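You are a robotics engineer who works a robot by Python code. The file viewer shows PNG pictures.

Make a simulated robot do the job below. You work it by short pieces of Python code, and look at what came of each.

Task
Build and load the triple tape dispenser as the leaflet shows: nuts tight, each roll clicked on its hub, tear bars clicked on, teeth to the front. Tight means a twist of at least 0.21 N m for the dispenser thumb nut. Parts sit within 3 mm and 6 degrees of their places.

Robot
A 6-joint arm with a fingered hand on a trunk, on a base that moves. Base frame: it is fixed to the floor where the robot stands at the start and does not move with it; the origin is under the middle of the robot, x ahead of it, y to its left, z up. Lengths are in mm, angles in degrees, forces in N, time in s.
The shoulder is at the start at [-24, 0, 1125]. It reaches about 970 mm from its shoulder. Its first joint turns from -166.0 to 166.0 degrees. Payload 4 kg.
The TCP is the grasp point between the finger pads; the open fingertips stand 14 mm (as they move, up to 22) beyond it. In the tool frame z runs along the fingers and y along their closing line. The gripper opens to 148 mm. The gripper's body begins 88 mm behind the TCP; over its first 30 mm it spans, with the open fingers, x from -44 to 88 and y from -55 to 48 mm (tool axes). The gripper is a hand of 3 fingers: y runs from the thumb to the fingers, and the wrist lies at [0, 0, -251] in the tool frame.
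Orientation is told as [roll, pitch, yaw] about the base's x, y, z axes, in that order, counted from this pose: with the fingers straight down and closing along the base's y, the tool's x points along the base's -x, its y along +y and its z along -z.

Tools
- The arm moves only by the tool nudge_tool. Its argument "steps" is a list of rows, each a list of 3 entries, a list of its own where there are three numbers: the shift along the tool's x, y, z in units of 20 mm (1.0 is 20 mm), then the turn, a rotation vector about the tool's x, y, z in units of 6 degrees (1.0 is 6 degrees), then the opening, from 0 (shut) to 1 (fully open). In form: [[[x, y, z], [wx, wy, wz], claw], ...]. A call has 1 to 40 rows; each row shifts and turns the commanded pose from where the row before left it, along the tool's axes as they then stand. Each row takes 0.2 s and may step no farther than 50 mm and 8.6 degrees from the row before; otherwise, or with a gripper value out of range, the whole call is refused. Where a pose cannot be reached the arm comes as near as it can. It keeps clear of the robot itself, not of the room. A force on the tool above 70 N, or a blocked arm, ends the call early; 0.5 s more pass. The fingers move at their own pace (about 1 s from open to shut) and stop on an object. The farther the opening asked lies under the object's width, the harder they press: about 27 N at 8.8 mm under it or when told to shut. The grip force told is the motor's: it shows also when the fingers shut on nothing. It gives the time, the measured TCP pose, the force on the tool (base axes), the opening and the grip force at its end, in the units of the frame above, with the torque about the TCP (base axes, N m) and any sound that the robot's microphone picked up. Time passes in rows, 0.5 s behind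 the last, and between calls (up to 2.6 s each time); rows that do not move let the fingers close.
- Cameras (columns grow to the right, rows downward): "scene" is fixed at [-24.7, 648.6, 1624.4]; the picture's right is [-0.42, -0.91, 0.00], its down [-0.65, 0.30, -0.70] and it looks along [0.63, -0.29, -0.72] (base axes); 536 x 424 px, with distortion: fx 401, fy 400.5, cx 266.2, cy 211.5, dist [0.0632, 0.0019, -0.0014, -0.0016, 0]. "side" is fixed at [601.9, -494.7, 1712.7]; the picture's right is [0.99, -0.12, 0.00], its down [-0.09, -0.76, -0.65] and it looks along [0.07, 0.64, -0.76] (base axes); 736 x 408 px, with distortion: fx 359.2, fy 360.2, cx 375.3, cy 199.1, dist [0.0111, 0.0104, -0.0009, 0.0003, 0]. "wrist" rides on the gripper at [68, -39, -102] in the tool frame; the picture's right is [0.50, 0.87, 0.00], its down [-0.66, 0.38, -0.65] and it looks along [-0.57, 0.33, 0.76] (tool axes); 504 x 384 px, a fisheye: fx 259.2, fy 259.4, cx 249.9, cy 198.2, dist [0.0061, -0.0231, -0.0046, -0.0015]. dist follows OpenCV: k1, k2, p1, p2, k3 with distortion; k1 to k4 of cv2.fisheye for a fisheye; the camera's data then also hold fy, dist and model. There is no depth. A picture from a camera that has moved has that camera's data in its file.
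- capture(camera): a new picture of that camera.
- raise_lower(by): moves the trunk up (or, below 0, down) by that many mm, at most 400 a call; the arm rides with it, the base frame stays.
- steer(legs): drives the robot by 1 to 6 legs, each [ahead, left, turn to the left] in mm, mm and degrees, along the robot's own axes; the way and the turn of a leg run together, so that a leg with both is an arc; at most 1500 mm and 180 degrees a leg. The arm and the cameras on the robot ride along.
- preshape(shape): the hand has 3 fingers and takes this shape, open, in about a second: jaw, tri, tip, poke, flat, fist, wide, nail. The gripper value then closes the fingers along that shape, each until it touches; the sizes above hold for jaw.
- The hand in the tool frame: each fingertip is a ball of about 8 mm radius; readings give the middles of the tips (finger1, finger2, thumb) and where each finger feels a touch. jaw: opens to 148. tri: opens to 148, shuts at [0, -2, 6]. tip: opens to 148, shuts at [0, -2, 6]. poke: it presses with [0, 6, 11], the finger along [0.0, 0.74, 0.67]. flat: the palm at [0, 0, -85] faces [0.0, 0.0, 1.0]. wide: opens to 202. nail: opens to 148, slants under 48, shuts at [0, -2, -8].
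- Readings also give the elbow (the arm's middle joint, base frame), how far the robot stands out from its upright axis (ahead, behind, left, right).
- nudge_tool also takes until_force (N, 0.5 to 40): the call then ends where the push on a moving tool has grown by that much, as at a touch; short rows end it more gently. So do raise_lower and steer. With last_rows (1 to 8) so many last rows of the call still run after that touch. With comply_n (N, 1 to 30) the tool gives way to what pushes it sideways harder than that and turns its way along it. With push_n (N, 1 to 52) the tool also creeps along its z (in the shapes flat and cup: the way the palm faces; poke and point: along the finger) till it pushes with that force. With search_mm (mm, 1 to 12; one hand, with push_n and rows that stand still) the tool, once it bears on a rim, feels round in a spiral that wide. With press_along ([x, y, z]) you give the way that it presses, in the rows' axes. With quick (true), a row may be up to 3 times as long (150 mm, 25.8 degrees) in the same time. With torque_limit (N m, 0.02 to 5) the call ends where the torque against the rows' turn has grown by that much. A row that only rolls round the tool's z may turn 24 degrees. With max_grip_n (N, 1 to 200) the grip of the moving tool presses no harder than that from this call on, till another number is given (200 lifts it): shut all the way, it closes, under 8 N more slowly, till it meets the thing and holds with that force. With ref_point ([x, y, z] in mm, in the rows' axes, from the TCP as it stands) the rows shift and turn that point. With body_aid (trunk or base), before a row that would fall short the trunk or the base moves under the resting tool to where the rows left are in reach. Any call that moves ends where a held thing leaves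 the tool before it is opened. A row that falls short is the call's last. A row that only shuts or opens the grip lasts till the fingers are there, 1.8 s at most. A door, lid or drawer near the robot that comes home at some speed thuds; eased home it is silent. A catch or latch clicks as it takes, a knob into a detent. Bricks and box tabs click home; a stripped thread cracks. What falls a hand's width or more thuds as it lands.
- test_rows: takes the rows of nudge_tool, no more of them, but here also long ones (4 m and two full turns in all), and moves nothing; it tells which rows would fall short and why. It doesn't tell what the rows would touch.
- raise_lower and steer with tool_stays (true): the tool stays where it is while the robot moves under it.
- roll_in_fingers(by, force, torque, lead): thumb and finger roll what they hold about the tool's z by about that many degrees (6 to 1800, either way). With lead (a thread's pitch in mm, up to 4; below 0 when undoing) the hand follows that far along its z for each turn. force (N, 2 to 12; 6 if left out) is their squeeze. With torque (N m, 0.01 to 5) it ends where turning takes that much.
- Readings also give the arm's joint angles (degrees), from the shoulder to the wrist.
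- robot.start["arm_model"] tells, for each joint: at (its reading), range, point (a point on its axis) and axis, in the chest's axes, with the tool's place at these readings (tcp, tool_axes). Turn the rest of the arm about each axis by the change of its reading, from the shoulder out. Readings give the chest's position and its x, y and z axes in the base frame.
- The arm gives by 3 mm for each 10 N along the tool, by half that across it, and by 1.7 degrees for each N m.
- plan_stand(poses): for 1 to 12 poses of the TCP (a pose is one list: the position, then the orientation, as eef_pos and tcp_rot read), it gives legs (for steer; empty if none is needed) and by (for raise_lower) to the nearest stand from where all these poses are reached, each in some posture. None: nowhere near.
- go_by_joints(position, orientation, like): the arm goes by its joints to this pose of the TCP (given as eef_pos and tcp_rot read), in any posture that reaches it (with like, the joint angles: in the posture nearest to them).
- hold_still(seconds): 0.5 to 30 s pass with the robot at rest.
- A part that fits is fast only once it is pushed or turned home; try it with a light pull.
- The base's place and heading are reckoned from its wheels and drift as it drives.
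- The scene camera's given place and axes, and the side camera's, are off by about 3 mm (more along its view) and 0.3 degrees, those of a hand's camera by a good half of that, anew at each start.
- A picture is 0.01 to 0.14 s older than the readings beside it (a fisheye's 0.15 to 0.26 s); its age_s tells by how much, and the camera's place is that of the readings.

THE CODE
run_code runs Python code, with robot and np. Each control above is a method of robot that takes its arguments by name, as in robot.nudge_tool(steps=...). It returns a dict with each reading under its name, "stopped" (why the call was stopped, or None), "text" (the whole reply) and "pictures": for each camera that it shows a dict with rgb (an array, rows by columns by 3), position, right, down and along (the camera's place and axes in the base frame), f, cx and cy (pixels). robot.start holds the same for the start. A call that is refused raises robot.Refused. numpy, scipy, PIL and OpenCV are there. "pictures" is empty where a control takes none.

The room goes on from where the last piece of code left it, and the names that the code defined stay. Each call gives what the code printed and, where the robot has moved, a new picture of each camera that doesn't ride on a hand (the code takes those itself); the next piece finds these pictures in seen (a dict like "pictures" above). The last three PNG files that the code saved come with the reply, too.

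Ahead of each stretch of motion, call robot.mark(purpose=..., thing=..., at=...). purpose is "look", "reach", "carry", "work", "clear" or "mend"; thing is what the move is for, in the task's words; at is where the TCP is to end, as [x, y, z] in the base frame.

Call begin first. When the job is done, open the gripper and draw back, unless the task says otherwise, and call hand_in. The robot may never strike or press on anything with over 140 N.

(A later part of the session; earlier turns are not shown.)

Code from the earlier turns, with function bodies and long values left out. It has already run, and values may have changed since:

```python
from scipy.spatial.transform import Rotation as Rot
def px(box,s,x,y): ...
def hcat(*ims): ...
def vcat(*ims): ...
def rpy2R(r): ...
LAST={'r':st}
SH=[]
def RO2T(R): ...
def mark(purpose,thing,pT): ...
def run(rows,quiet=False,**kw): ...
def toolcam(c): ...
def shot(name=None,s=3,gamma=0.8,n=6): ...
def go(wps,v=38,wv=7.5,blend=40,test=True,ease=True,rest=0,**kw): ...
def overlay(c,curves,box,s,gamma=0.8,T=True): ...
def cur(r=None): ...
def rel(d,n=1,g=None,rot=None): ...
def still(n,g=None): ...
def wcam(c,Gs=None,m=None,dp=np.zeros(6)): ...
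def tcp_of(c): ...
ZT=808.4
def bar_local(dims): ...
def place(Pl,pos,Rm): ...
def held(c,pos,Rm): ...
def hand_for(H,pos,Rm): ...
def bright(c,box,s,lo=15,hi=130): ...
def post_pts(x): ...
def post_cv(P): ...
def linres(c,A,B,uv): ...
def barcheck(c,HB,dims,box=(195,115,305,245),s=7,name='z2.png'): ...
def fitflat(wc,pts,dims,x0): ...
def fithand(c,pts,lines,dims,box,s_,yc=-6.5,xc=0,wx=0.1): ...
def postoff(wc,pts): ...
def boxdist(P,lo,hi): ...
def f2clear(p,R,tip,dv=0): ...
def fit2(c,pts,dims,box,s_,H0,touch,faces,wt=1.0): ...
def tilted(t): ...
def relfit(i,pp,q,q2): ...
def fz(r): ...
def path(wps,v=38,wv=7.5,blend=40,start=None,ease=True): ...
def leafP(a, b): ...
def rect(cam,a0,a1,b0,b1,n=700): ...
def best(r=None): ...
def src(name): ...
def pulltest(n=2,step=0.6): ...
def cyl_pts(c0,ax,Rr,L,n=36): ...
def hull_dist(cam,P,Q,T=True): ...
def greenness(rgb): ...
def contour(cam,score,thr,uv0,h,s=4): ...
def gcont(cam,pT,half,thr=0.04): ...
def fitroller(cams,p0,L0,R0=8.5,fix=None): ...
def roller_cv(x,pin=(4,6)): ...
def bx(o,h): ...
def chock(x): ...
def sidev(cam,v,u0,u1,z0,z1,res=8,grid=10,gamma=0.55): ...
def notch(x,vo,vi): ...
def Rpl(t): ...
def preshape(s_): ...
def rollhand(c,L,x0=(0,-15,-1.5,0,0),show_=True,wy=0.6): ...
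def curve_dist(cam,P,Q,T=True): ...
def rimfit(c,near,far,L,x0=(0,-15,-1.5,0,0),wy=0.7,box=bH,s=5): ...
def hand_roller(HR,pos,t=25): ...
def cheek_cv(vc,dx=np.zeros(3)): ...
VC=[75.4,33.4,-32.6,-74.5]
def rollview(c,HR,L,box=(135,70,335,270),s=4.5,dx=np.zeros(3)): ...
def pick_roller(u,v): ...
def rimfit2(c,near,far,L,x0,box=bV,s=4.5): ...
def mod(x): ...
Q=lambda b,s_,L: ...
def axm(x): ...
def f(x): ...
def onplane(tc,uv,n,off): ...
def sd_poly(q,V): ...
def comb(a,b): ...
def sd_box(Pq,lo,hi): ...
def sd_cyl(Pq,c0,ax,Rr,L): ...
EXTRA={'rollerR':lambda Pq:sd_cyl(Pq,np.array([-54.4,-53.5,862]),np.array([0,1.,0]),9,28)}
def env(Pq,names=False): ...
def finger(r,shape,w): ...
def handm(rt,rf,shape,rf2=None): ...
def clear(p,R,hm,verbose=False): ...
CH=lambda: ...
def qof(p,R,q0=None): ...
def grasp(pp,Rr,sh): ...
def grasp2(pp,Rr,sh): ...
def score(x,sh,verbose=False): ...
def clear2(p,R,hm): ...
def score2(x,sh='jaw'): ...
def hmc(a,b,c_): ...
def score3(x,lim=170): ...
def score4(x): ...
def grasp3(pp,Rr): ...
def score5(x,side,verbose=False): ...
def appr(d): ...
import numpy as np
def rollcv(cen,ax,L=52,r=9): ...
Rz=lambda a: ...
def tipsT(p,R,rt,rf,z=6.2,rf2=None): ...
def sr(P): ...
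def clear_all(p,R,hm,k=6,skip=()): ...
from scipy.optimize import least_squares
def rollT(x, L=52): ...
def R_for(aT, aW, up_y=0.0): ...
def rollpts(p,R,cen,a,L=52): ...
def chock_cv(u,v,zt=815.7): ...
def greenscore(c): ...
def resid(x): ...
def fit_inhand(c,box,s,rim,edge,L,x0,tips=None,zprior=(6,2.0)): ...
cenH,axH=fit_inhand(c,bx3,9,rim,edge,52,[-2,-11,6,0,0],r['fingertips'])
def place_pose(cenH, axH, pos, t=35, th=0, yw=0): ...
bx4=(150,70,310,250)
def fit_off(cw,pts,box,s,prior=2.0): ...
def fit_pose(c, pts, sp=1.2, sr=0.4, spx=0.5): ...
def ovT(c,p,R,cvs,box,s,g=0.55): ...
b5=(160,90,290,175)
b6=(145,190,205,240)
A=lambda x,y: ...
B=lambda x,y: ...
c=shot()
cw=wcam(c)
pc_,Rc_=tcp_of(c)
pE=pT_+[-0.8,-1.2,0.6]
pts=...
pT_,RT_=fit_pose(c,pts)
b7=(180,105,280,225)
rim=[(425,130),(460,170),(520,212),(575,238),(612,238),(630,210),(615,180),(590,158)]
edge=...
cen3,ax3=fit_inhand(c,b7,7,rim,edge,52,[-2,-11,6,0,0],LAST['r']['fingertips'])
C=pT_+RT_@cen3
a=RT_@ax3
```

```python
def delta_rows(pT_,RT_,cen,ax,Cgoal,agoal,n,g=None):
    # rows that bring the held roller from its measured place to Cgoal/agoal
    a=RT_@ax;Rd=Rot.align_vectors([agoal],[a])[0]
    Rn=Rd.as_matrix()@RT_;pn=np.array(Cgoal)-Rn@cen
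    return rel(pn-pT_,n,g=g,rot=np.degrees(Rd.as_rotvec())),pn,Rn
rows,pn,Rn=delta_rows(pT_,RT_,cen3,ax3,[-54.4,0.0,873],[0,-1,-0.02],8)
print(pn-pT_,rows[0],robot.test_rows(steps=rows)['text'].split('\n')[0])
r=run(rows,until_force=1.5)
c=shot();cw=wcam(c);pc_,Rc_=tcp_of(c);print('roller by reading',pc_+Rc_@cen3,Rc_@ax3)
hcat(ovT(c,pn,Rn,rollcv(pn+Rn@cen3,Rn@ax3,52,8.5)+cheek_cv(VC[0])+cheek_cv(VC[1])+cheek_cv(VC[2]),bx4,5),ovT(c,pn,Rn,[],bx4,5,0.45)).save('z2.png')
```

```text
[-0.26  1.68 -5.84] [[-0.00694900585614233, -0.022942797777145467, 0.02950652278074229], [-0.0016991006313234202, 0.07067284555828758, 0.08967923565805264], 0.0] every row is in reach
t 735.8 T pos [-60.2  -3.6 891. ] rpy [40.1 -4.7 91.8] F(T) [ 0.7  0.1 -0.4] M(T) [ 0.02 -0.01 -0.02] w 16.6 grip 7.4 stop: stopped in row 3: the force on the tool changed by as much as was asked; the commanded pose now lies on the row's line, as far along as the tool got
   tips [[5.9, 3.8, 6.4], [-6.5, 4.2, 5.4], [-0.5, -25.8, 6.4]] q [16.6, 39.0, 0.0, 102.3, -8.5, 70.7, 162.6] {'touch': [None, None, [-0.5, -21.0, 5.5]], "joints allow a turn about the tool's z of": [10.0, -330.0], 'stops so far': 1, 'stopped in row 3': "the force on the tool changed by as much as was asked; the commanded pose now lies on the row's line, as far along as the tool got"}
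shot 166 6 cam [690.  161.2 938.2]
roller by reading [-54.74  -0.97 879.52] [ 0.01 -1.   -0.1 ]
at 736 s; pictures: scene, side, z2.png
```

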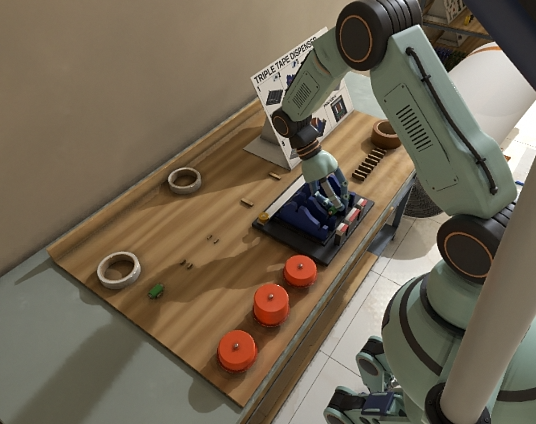

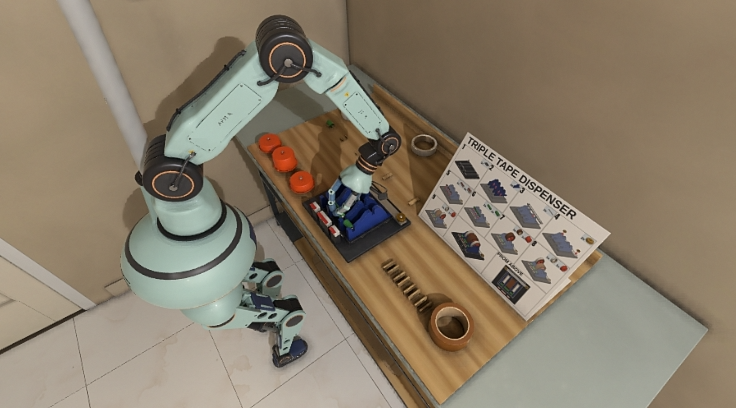

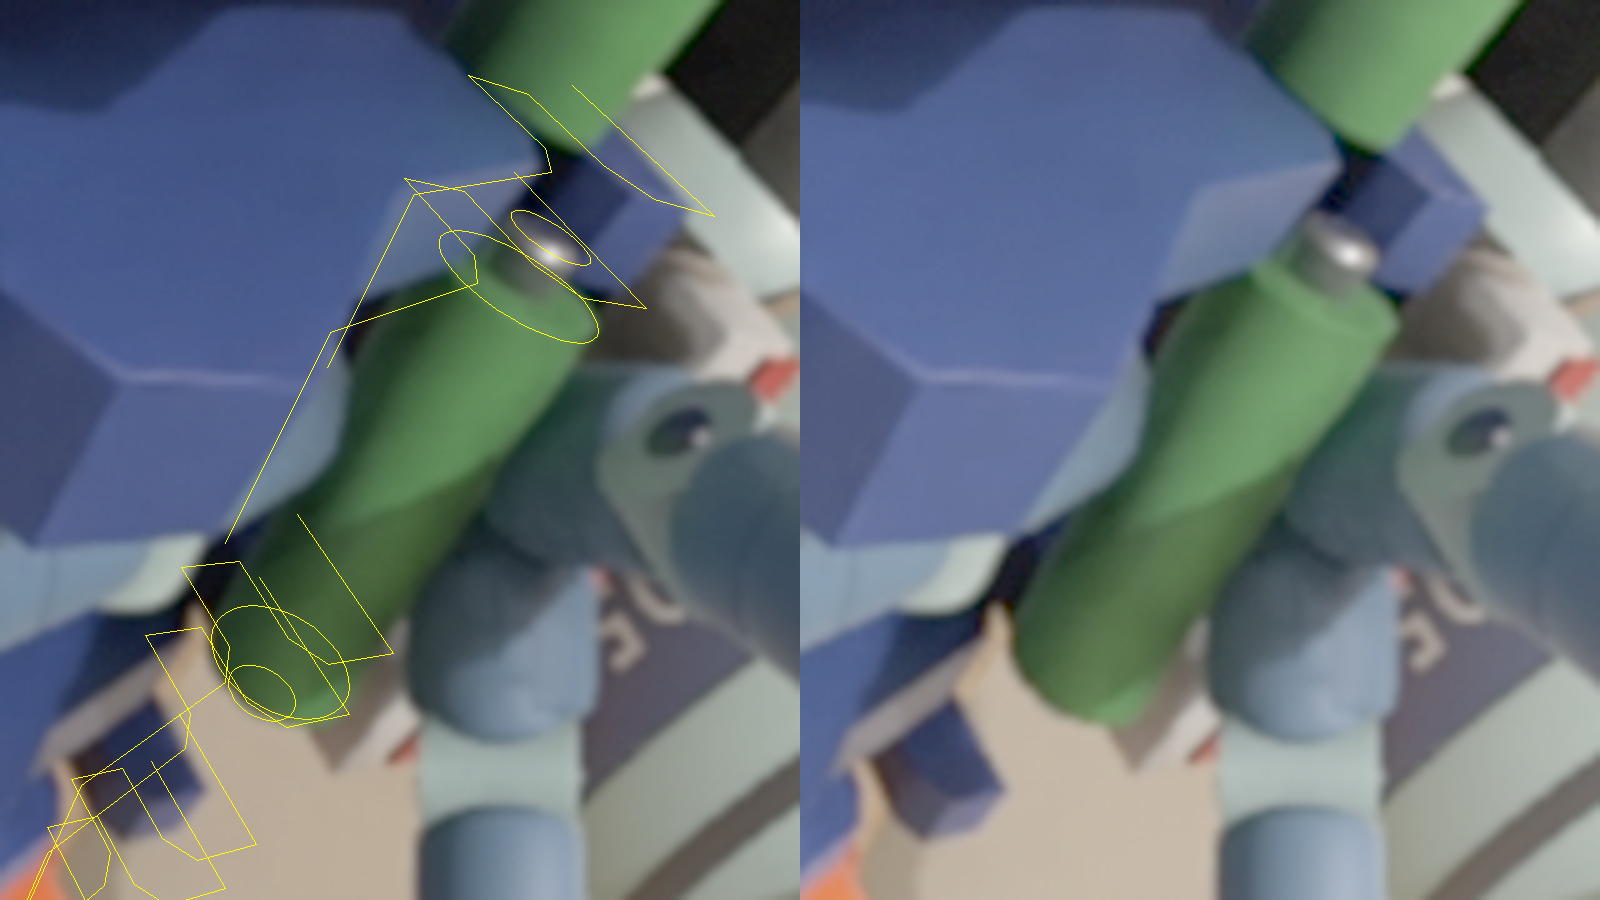

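```python
def crop(c,box,s,g=0.45): return overlay(toolcam(c),[],box,s,g,T=False)
bF=(183,180,233,225);bN=(230,105,280,150)
rowsI=[]
for bb in (bN,bF):
    rowsI.append(hcat(*[overlay(toolcam(SH[i]),rollcv(cen3,ax3,52,8.5),bb,8,0.45,T=False) for i in (163,164,165,166)]))
vcat(*rowsI).save('z2.png')
```

```text
at 736 s; pictures: z2.png
```

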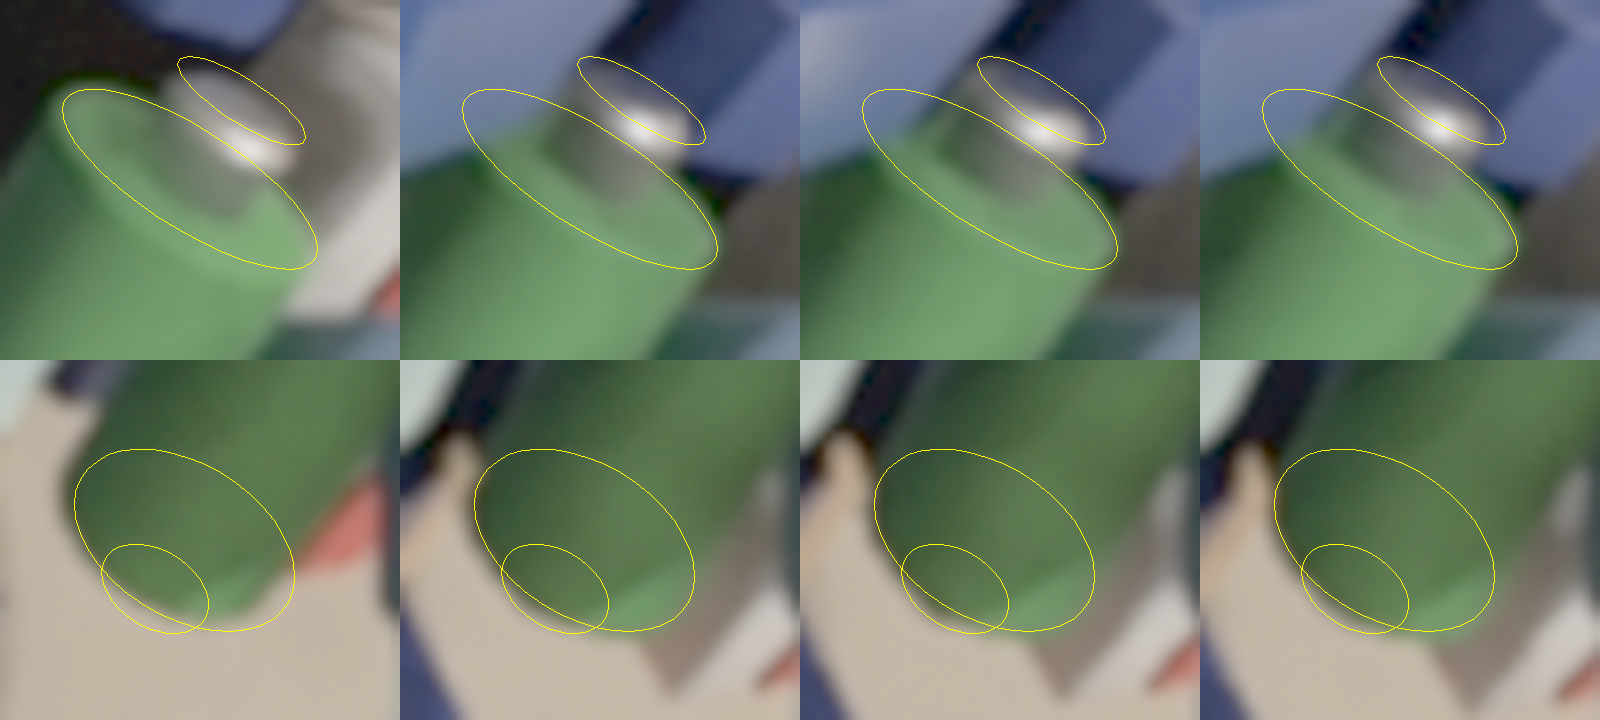

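```python
r=run(rel([0,-0.4,0.6],1)+rel([0,-1.4,0],5)+still(3),until_force=1.5)
print(RO2T(np.eye(3))@np.array(r.get('mean force',[0,0,0])))
c=shot();cw=wcam(c);pc_,Rc_=tcp_of(c);print('roller by reading',pc_+Rc_@cen3,Rc_@ax3)
rowsI=[]
for bb in (bN,bF):
    rowsI.append(hcat(*[overlay(toolcam(SH[i]),rollcv(cen3,ax3,52,8.5),bb,10,0.45,T=False) for i in (165,166,167)]))
vcat(*rowsI).save('z2.png')
```

```text
t 737.8 T pos [-60.2  -5.1 890. ] rpy [39.8 -4.1 91.7] F(T) [-0.1  0.6 -0.2] M(T) [0.06 0.01 0.01] w 16.6 grip 6.7 stop: None
   tips [[5.6, 4.4, 6.9], [-6.5, 4.2, 5.4], [-0.5, -25.8, 6.4]] q [16.7, 38.9, 0.0, 102.5, -8.8, 70.3, 162.9] {'mean force': [-0.3, 0.6, -0.25], 'touch': [None, None, [-0.3, -20.2, 6.7]], "joints allow a turn about the tool's z of": [10.0, -330.0], 'stops so far': 1}
[ 0.04  0.67 -0.25]
shot 167 6 cam [691.7 163.  939.4]
roller by reading [-54.15  -2.16 878.85] [ 0.01 -1.   -0.09]
at 738 s; pictures: scene, side, z2.png
```

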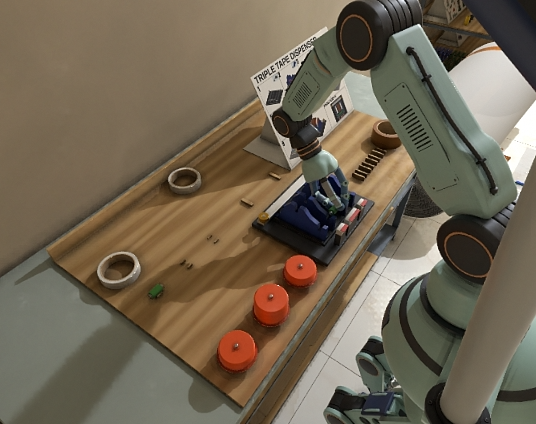

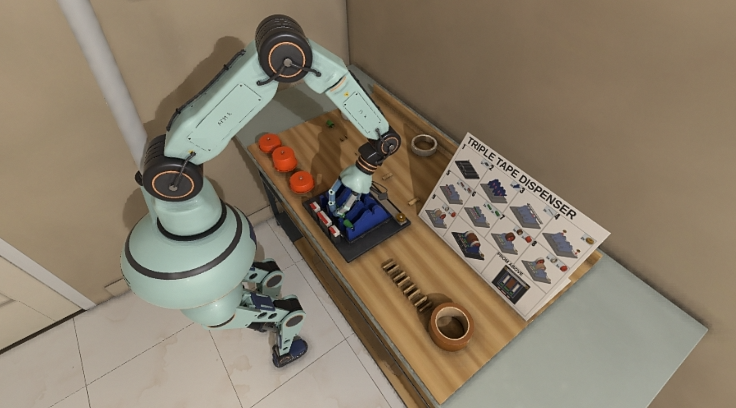

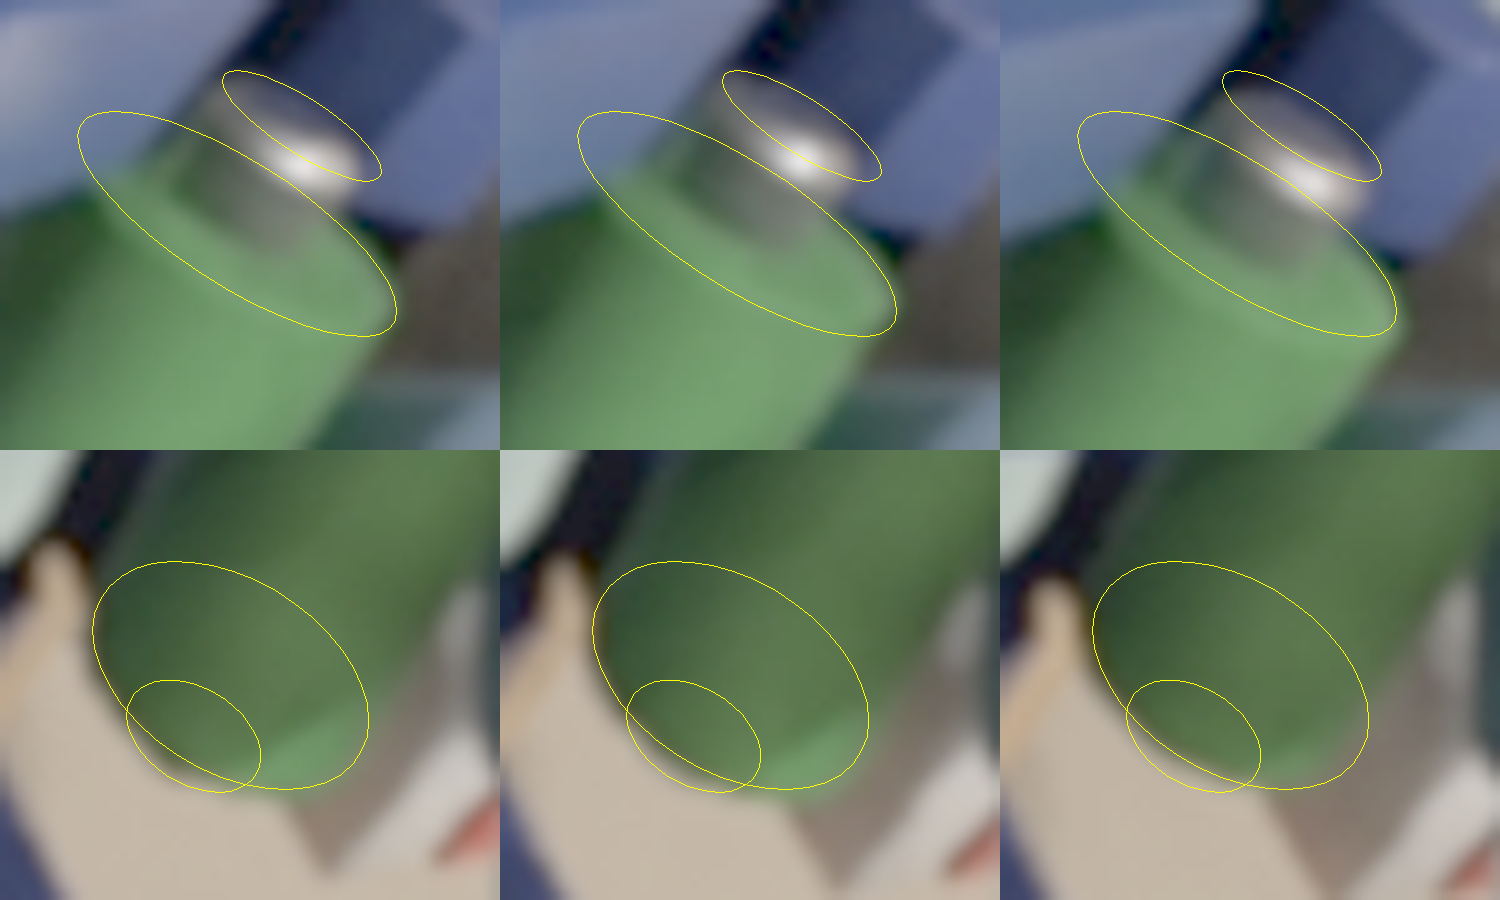

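```python
C=pc_+Rc_@cenH;print(C,Rc_@axH)
rows,pn,Rn=delta_rows(pc_,Rc_,cenH,axH,[C[0]-0.3,C[1]+0.1,867.5],[0,-1,-0.01],8)
print(pn-pc_,robot.test_rows(steps=rows)['text'].split('\n')[0])
r=run(rows,until_force=2.0)
c=shot();cw=wcam(c);pc_,Rc_=tcp_of(c);print('roller by reading',pc_+Rc_@cenH,Rc_@axH)
hcat(ovT(c,pc_,Rc_,rollcv(pc_+Rc_@cenH,Rc_@axH,52,8.5)+cheek_cv(VC[0])+cheek_cv(VC[1])+cheek_cv(VC[2]),bx4,5),ovT(c,pn,Rn,[],bx4,5,0.45)).save('z2.png')
```

```text
[-54.24  -1.09 878.18] [-0.   -1.   -0.04]
[ -0.29   0.51 -10.56] every row is in reach
t 739.9 T pos [-59.8  -3.9 884.1] rpy [40.  -2.9 91.9] F(T) [ 2.1 -0.  -0.6] M(T) [-0.01 -0.02  0.01] w 16.5 grip 7.2 stop: stopped in row 8: the force on the tool changed by as much as was asked; the commanded pose now lies on the row's line, as far along as the tool got
   tips [[4.3, 3.8, 6.2], [-6.5, 4.2, 5.4], [-0.5, -25.8, 6.4]] q [16.0, 39.7, 0.0, 102.5, -9.6, 69.6, 164.8] {'touch': [None, None, [-0.4, -19.3, 6.2]], "joints allow a turn about the tool's z of": [0.0, -330.0], 'stops so far': 1, 'stopped in row 8': "the force on the tool changed by as much as was asked; the commanded pose now lies on the row's line, as far along as the tool got"}
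shot 168 6 cam [690.  161.5 932.5]
roller by reading [-54.54  -0.85 871.67] [-0.   -1.   -0.02]
at 740 s; pictures: scene, side, z2.png
```

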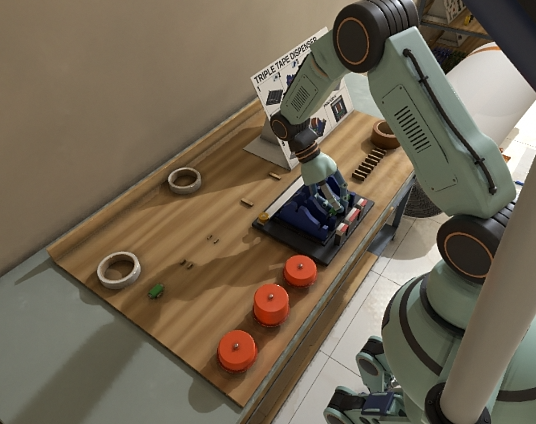

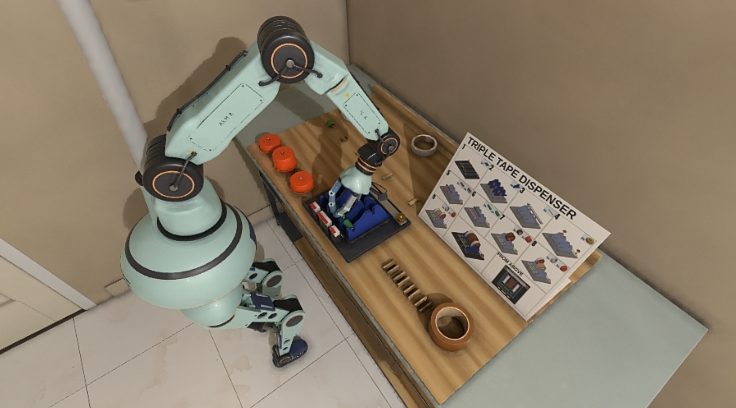

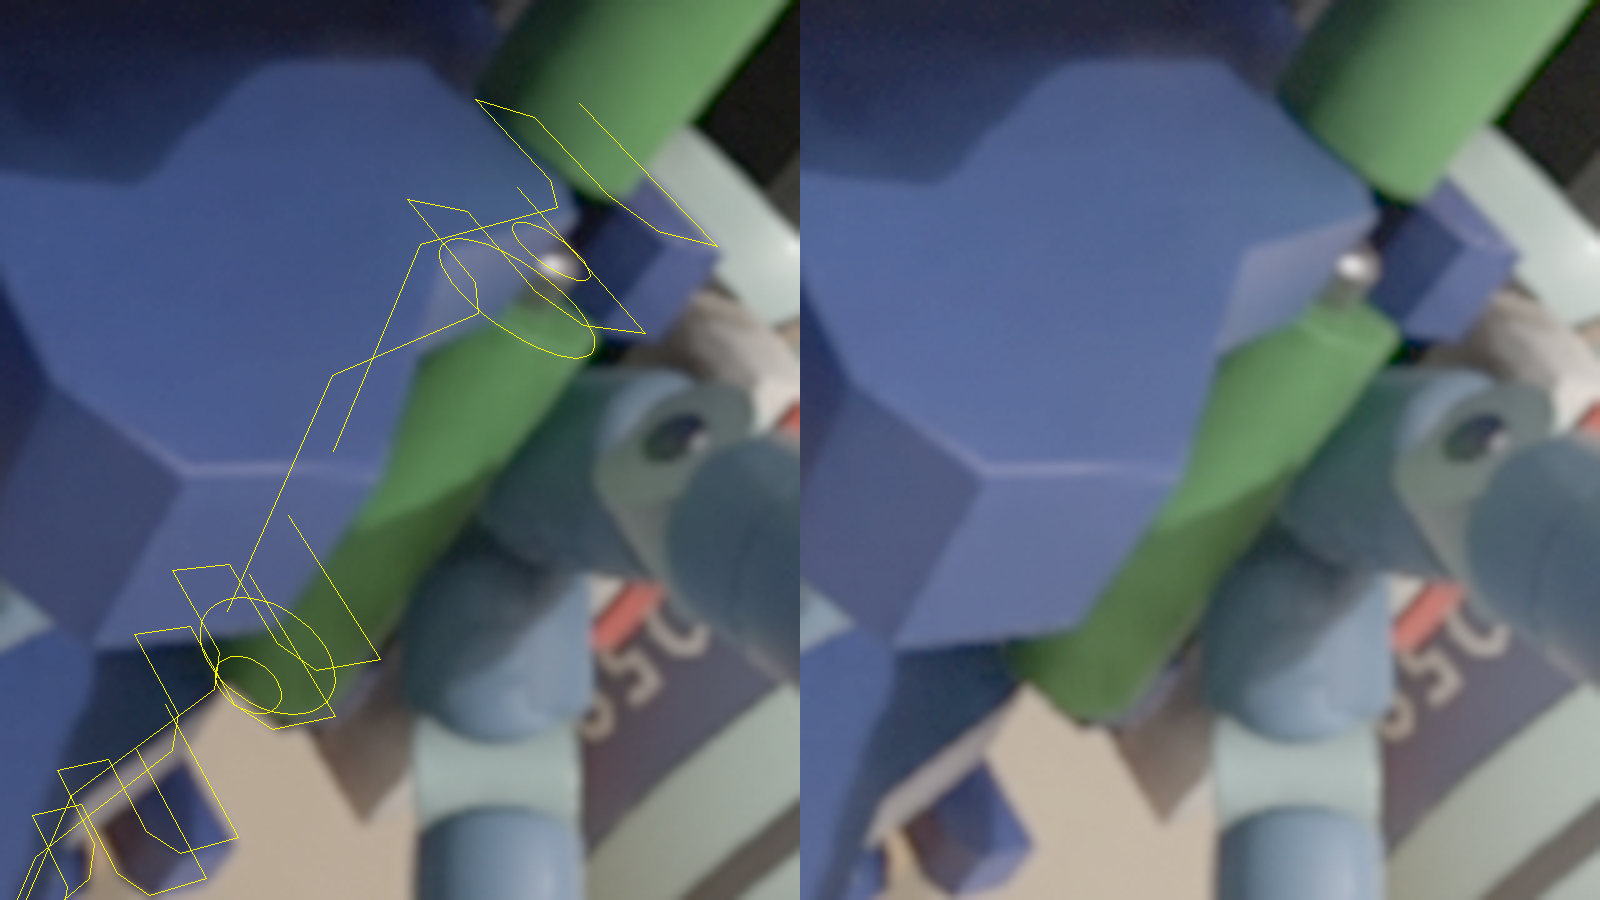

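```python
r=run(rel([0.7,0,-0.3],1)+rel([0.2,0,-3.2],4),until_force=2.5)
c=shot();cw=wcam(c);pc_,Rc_=tcp_of(c);print('roller by reading',pc_+Rc_@cenH,Rc_@axH)
hcat(ovT(c,pc_,Rc_,rollcv(pc_+Rc_@cenH,Rc_@axH,52,8.5)+cheek_cv(VC[0])+cheek_cv(VC[1])+cheek_cv(VC[2]),bx4,5),ovT(c,pn,Rn,[],bx4,5,0.45)).save('z2.png')
```

```text
t 741.1 T pos [-58.9  -3.3 880.3] rpy [40.  -2.9 91.9] F(T) [ 2.3 -1.4  0.3] M(T) [-0.01 -0.    0.01] w 16.5 grip 6.4 stop: None
   tips [[4.3, 3.8, 6.2], [-6.1, 2.4, 5.6], [-0.5, -25.8, 6.4]] q [15.9, 40.1, 0.0, 102.4, -9.7, 69.2, 165.0] {'touch': [None, None, [0.1, -19.6, 6.2]], "joints allow a turn about the tool's z of": [0.0, -330.0], 'stops so far': 1}
shot 169 6 cam [690.2 164.3 929.5]
roller by reading [-53.46   0.21 868.11] [-0.   -1.   -0.02]
at 741 s; pictures: scene, side, z2.png
```

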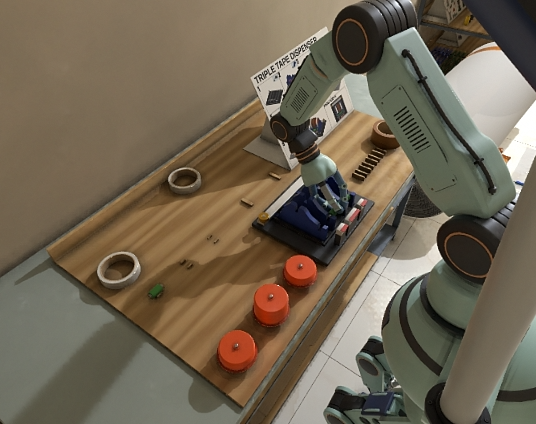

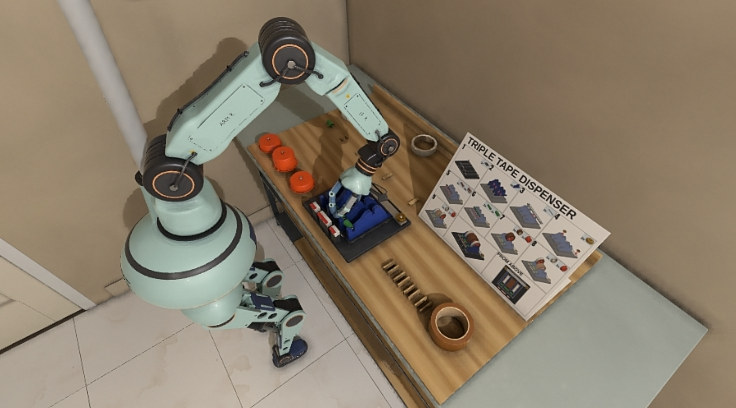

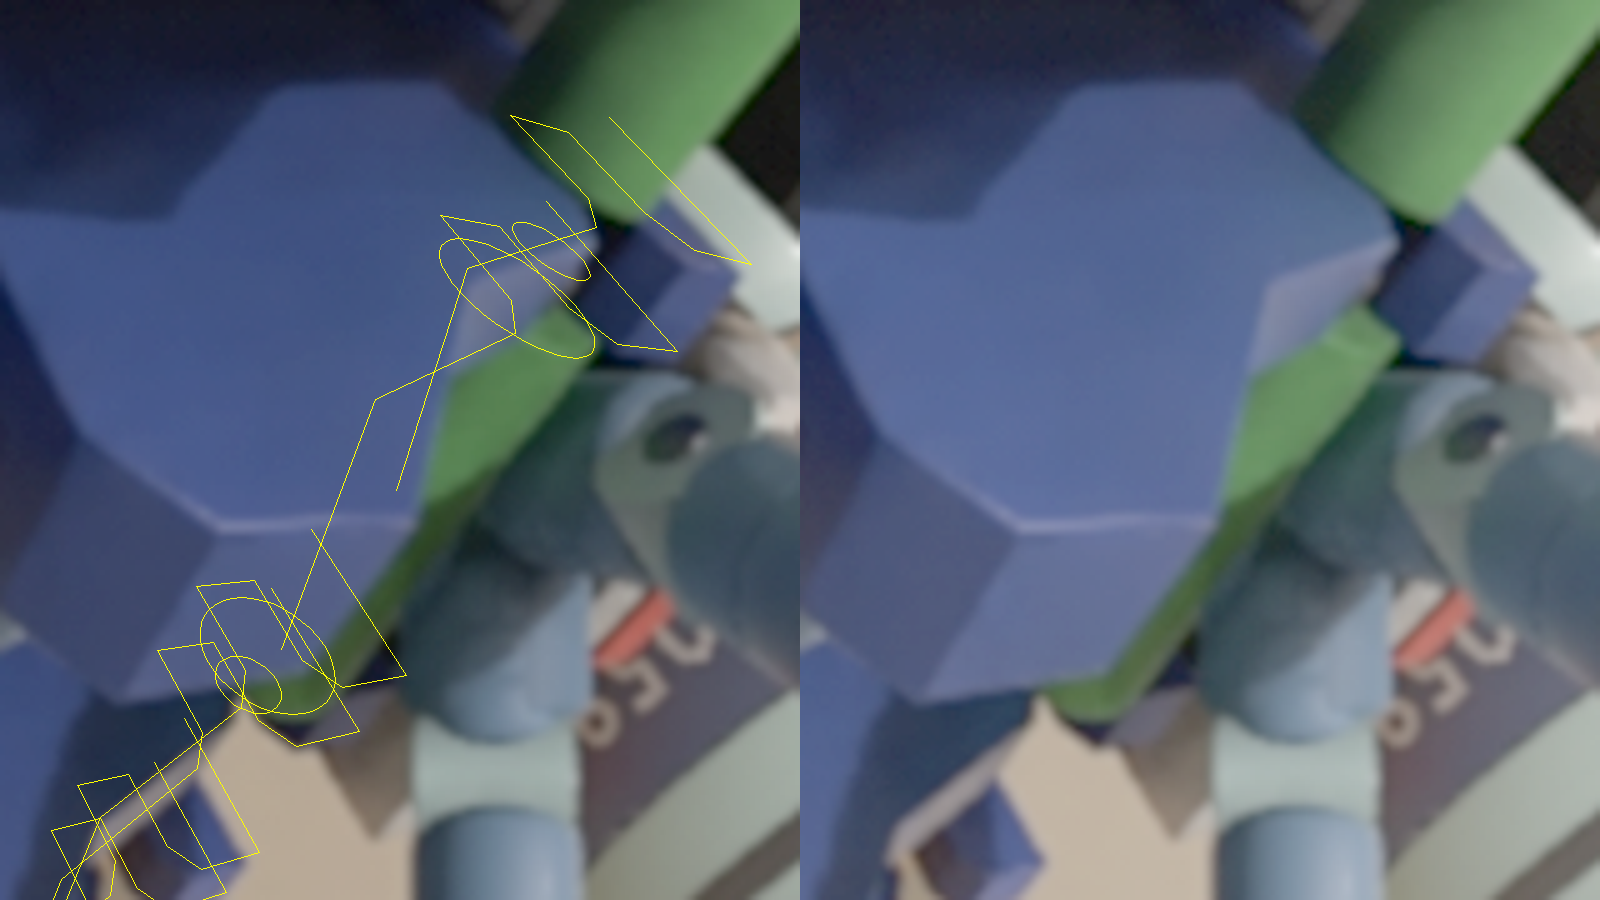

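```python
p0,R0_c=cur()
mark('clear','long roller',p0+[20,0,50])
r=run(rel([1.2,0,0.8],1,g=30)+rel([2.0,0,0.8],1,g=48)+still(2,48))
print(clear_all(*cur(),handm(32,32,'jaw'),3))
r=run(rel([3,0,6],1)+rel([14,0,40],2),until_force=4)
c=shot();cw=wcam(c);pc_,Rc_=tcp_of(c)
bx5=(110,0,330,220)
hcat(ovT(c,pc_,Rc_,rollcv([-54.4,0.4,862],[0,-1,0],52,8.5)+rollcv([-54.4,-53.5,862],[0,-1,0],28,8.5)+cheek_cv(VC[1])+cheek_cv(VC[2]),bx5,3.6),ovT(c,pn,Rn,[],bx5,3.6,0.45)).save('z2.png')
```

```text
t 742.3 T pos [-57.1  -3.6 881.9] rpy [40.2 -2.7 91.9] F(T) [-0.5 -0.5  0.2] M(T) [0.04 0.03 0.  ] w 51.9 grip 0.1 stop: None
   tips [[28.4, 17.2, 6.1], [-27.6, 16.0, 6.1], [0.1, -34.8, 6.0]] q [15.9, 40.1, 0.0, 101.9, -9.6, 69.7, 164.9] {'mean force': [-0.04, 0.19, 0.04], "joints allow a turn about the tool's z of": [0.0, -330.0], 'stops so far': 1}
[(4.4, 'a0', 'cheek-32'), (7.7, 'b0', 'cheek33'), (13.9, 'cam', 'cheek-74')]
t 744.7 T pos [-40.2  -3.8 929.5] rpy [40.1 -2.7 91.8] F(T) [0.3 0.2 0.1] M(T) [ 0.03 -0.03 -0.01] w 49.3 grip 0.0 stop: None
   tips [[27.2, 16.2, 6.5], [-27.6, 16.0, 6.1], [-0.1, -31.6, 6.2]] q [15.5, 36.3, 0.0, 98.8, -9.0, 76.7, 164.0] {"joints allow a turn about the tool's z of": [0.0, -330.0], 'stops so far': 1}
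shot 170 6 cam [707.3 172.9 978.6]
at 745 s; pictures: scene, side, z2.png
```

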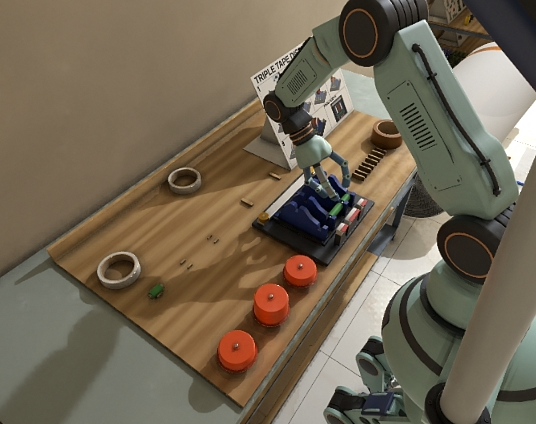

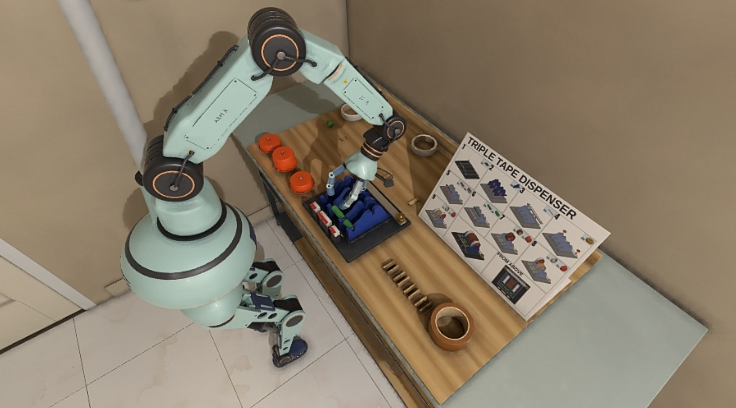

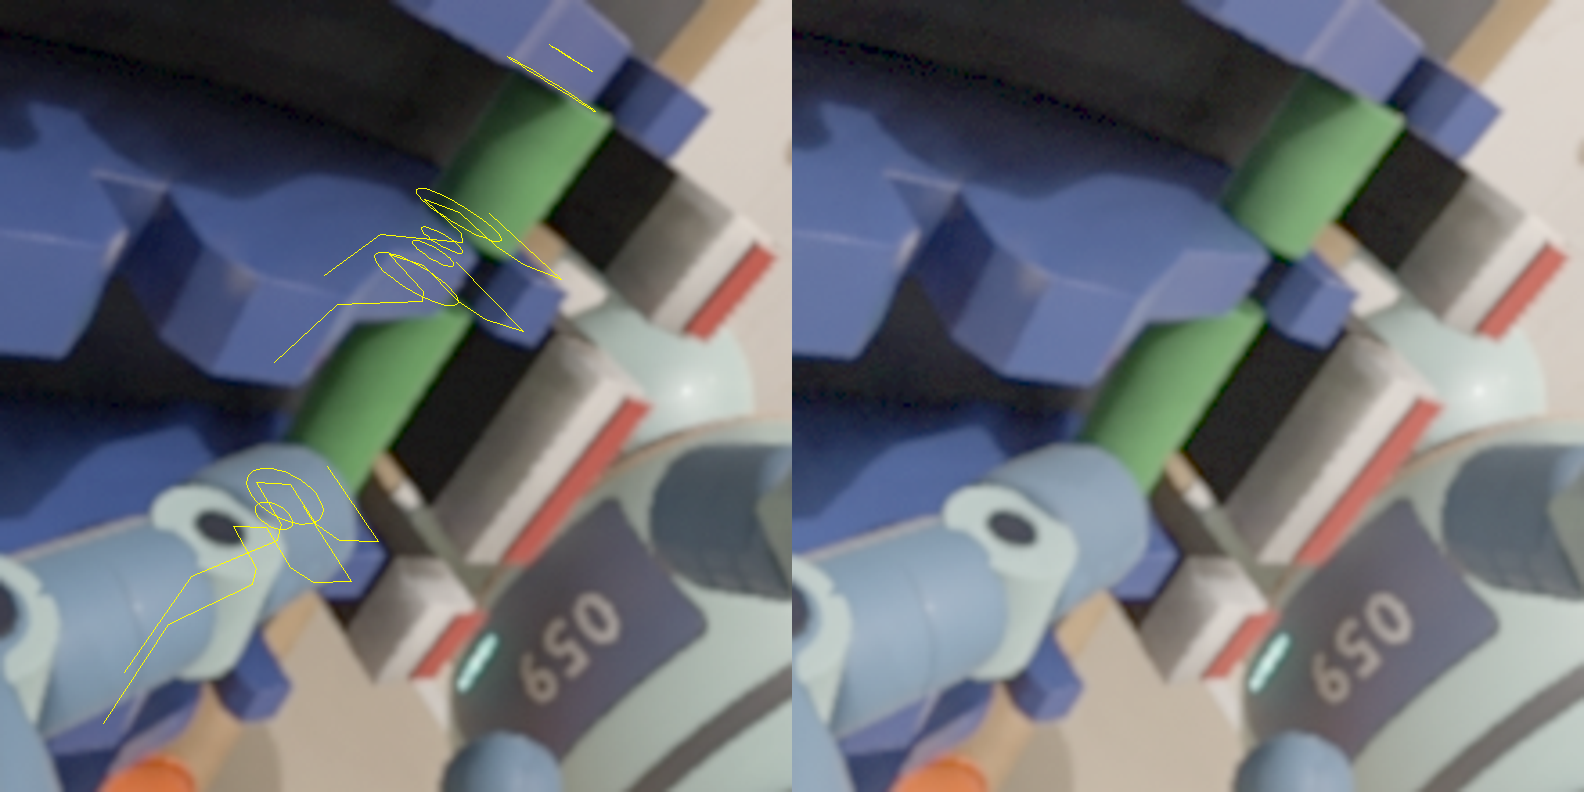

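```python
EXTRA['rollerM']=lambda P:sd_cyl(P,np.array([-54.4,0.4,862.]),np.array([0,1.,0]),8.8,52)
q0=np.array([20,26,115,-4,56,160.])
for shape,zt in [('jaw',6.2),('nail',-8.3)]:
  for t in [25,30,35,40]:
    HRx=np.array([0,-11.8,zt+6.4]);res=[]
    for zr in [866,869]:
        p,R=place_pose(HRx,np.array([1.,0,0]),[-54.4,54.4,zr],t,1.5)
        a=clear_all(p,R,handm(27.5,8,shape),1)[0]
        b=min(clear_all(p+[1.5,0,1],R,handm(32,rf,shape),1)[0] for rf in [12,16,20,24,28,31])
        res.append((a,b))
    print(shape,t,res,qof(p,R,q0)[0][5].round(1))
```

```text
jaw 25 [((1.0, 'a1', 'cheek33'), (-0.8, 'a0', 'cheek33')), ((2.9, 'a0', 'cheek33'), (2.2, 'a0', 'cheek33'))] 168.8
jaw 30 [((1.5, 'a0', 'cheek33'), (0.4, 'a0', 'cheek33')), ((3.5, 'a0', 'cheek33'), (3.3, 'a0', 'cheek33'))] 169.8
jaw 35 [((2.0, 'a0', 'cheek33'), (1.4, 'a0', 'cheek33')), ((3.6, 't11', 'cheek33'), (3.6, 't11', 'cheek33'))] 170.6
jaw 40 [((2.5, 'a0', 'cheek33'), (2.2, 'a0', 'cheek33')), ((3.7, 't12', 'cheek33'), (3.8, 't11', 'cheek33'))] 171.2
nail 25 [((-1.8, 'a1', 'cheek33'), (-1.5, 'a0', 'cheek33')), ((0.9, 'a1', 'cheek33'), (1.5, 'a0', 'cheek33'))] 168.9
nail 30 [((-0.8, 'a1', 'cheek33'), (-0.2, 'a0', 'cheek33')), ((2.0, 'a1', 'cheek33'), (2.7, 'a0', 'cheek33'))] 170.0
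nail 35 [((0.1, 'a1', 'cheek33'), (0.9, 'a0', 'cheek33')), ((3.0, 'a1', 'cheek33'), (3.7, 'a0', 'cheek33'))] 170.7
nail 40 [((1.0, 'a1', 'cheek33'), (1.7, 'a0', 'cheek33')), ((3.7, 't13', 'cheek33'), (3.7, 't13', 'cheek33'))] 171.4
at 745 s; pictures: none, as the robot has not moved
```

```python
pg3=np.array([189.3,429.3,830.3]);Rg3=rpy2R([0,0,-90])
mark('reach','short roller',pg3)
p0,R0_c=cur()
wps=[(p0+[25,25,35],R0_c@Rz(-12),48),(np.array([90,230,950.]),rpy2R([10,0,-175]),48),(pg3+[-3,-8,55],rpy2R([0,0,-96]),48),(pg3+[0,0,15],Rg3,48)]
out,rw=path(wps,38,7.8,35)
print(len(rw),min(clear_all(o[0],o[1],handm(32,32,'jaw'),1,skip=('table',))[0] for o in out))
r=go(wps,38,7.8,35,rest=1)
c=shot();cw=wcam(c);pc_,Rc_=tcp_of(c);print(pc_)
b8=(170,60,300,200)
hcat(overlay(cw,rollcv([177.5,429.3,817.2],[0,1,0],28,8.7)+chock_cv(177.5,429.3),b8,6,0.7),overlay(cw,[],b8,6,0.7)).save('z2.png')
```

```text
26 (16.2, 't0', 'cheek33')
t 750.2 T pos [191.  430.2 843.3] rpy [  0.2  -0.3 -90.1] F(T) [-0.7  0.4 -0.6] M(T) [0.01 0.04 0.  ] w 49.3 grip 0.0 stop: None
   tips [[27.2, 16.2, 6.5], [-27.6, 16.0, 6.1], [-0.1, -31.6, 6.2]] q [-28.4, 53.0, 0.0, 69.3, -5.0, 51.0, 29.0] {"joints allow a turn about the tool's z of": [140.0, -200.0], 'stops so far': 1}
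shot 171 6 cam [502.6 712.8 943.3]
[190.95 430.1  842.96]
at 750 s; pictures: scene, side, z2.png
```

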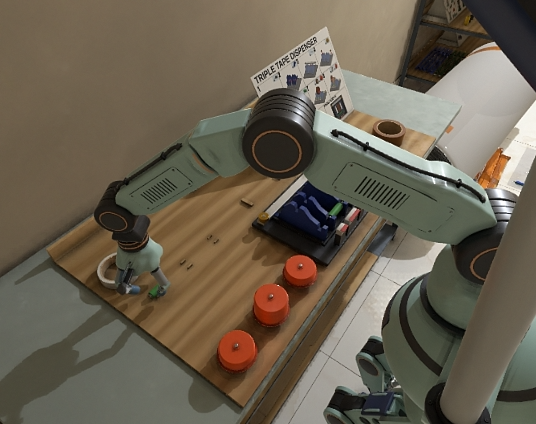

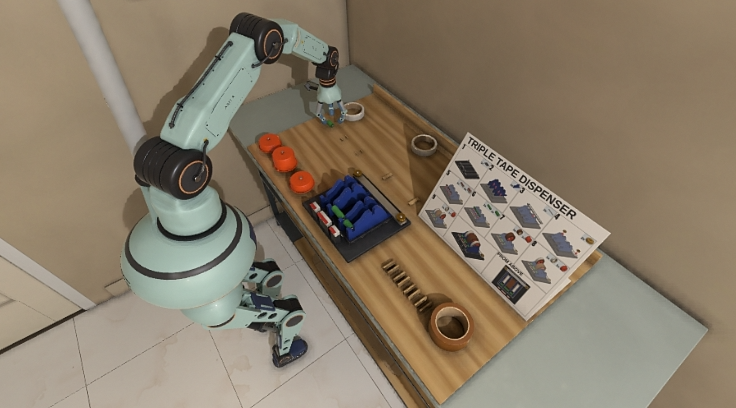

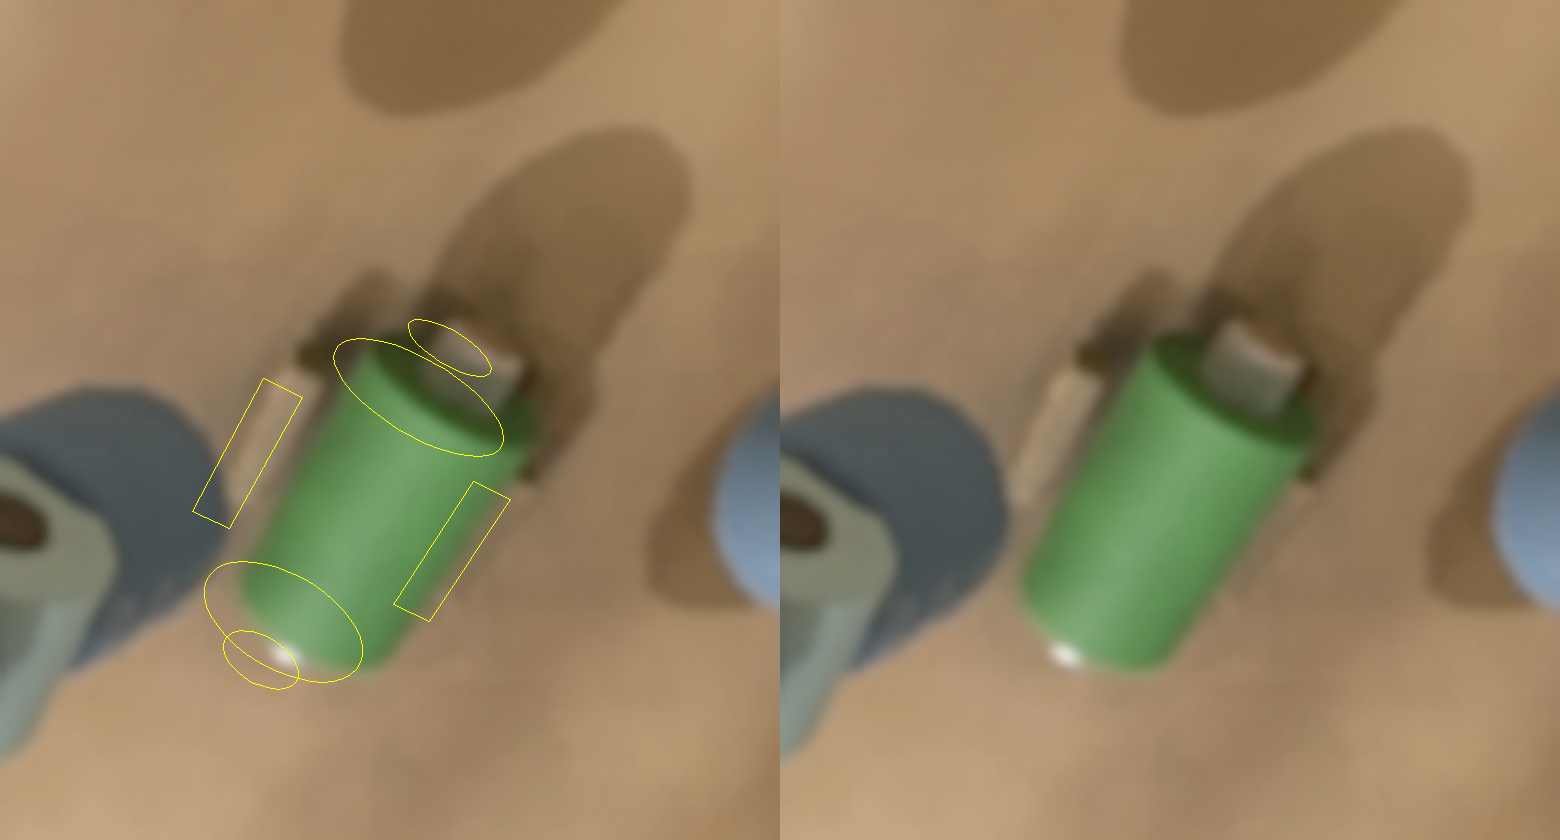

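```python
rim=np.array([px(b8,6,*q) for q in [(368,348),(390,385),(430,418),(480,443),(520,450),(537,432),(385,332)]])
edge=np.array([px(b8,6,*q) for q in [(345,385),(300,465),(255,545),(239,590),(255,628),(320,667),(355,673),(385,660),(430,595),(480,525),(520,468)]])
for wz in (3,0.2):
    def resid(x):
        a=np.array([np.sin(x[3]),np.cos(x[3]),0]);cvs=rollcv(x[:3],a,28,8.7)
        return np.r_[np.ravel(curve_dist(cw,cvs[0],rim)),np.ravel(hull_dist(cw,np.vstack(cvs[:2]),edge)),(x[2]-ZT-8.7)*wz]
    s_=least_squares(resid,[179,431,ZT+9,0]);print(s_.x,np.degrees(s_.x[3]),np.round(s_.fun,1))
```

```text
[179.83 431.45 817.06   0.01] 0.3208624163133549 [ 0.3  0.1  0.1  0.1  0.1 -0.2 -0.1  0.1 -0.2 -0.4 -0.6  0.2 -0.2 -0.3 -0.5 -0.3  0.1  0.3 -0.1]
[180.   431.06 816.29   0.01] 0.3222886451911832 [ 0.3 -0.   0.  -0.   0.1 -0.   0.1  0.2 -0.1 -0.3 -0.4  0.4 -0.  -0.1 -0.4 -0.2  0.2  0.4 -0.2]
at 750 s; pictures: none, as the robot has not moved
```

```python
pg3=np.array([191.8,431.2,830.2])
r=run(rel(pg3-pc_,4)+still(1),until_force=3)
r=run(still(3,0),max_grip_n=7)
c=shot();tc=toolcam(c)
b9=(180,100,290,220)
overlay(tc,rollcv([0,-11.8,12.8],[1,0,0.0001],28,8.7),b9,7,0.7,T=False).save('z2.png')
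```

```text
t 751.4 T pos [190.7 430.5 829.2] rpy [  0.2  -0.2 -90.1] F(T) [ 0.   0.  -0.3] M(T) [ 0.01 -0.02  0.01] w 49.3 grip 0.1 stop: None
   tips [[27.2, 16.2, 6.5], [-27.6, 16.0, 6.1], [-0.1, -31.6, 6.2]] q [-28.4, 54.3, 0.0, 69.2, -5.1, 49.8, 29.2] {"joints allow a turn about the tool's z of": [140.0, -200.0], 'stops so far': 1}
t 754.1 T pos [189.7 431.3 829.9] rpy [  0.2  -0.1 -90.1] F(T) [-1.2  3.8  2.1] M(T) [ 0.06  0.02 -0.01] w 22.1 grip 7.2 stop: None
   tips [[6.1, 5.4, 5.4], [-8.8, 4.8, 1.0], [0.1, -22.4, 5.1]] q [-28.4, 54.3, 0.0, 69.2, -4.9, 49.8, 29.1] {'mean force': [-0.73, 0.35, 1.14], 'touch': [[4.6, 2.6, 13.2], None, [0.7, -17.5, 7.7]], "joints allow a turn about the tool's z of": [140.0, -200.0], 'stops so far': 1}
shot 172 6 cam [501.5 713.1 930.7]
at 754 s; pictures: scene, side, z2.png
```

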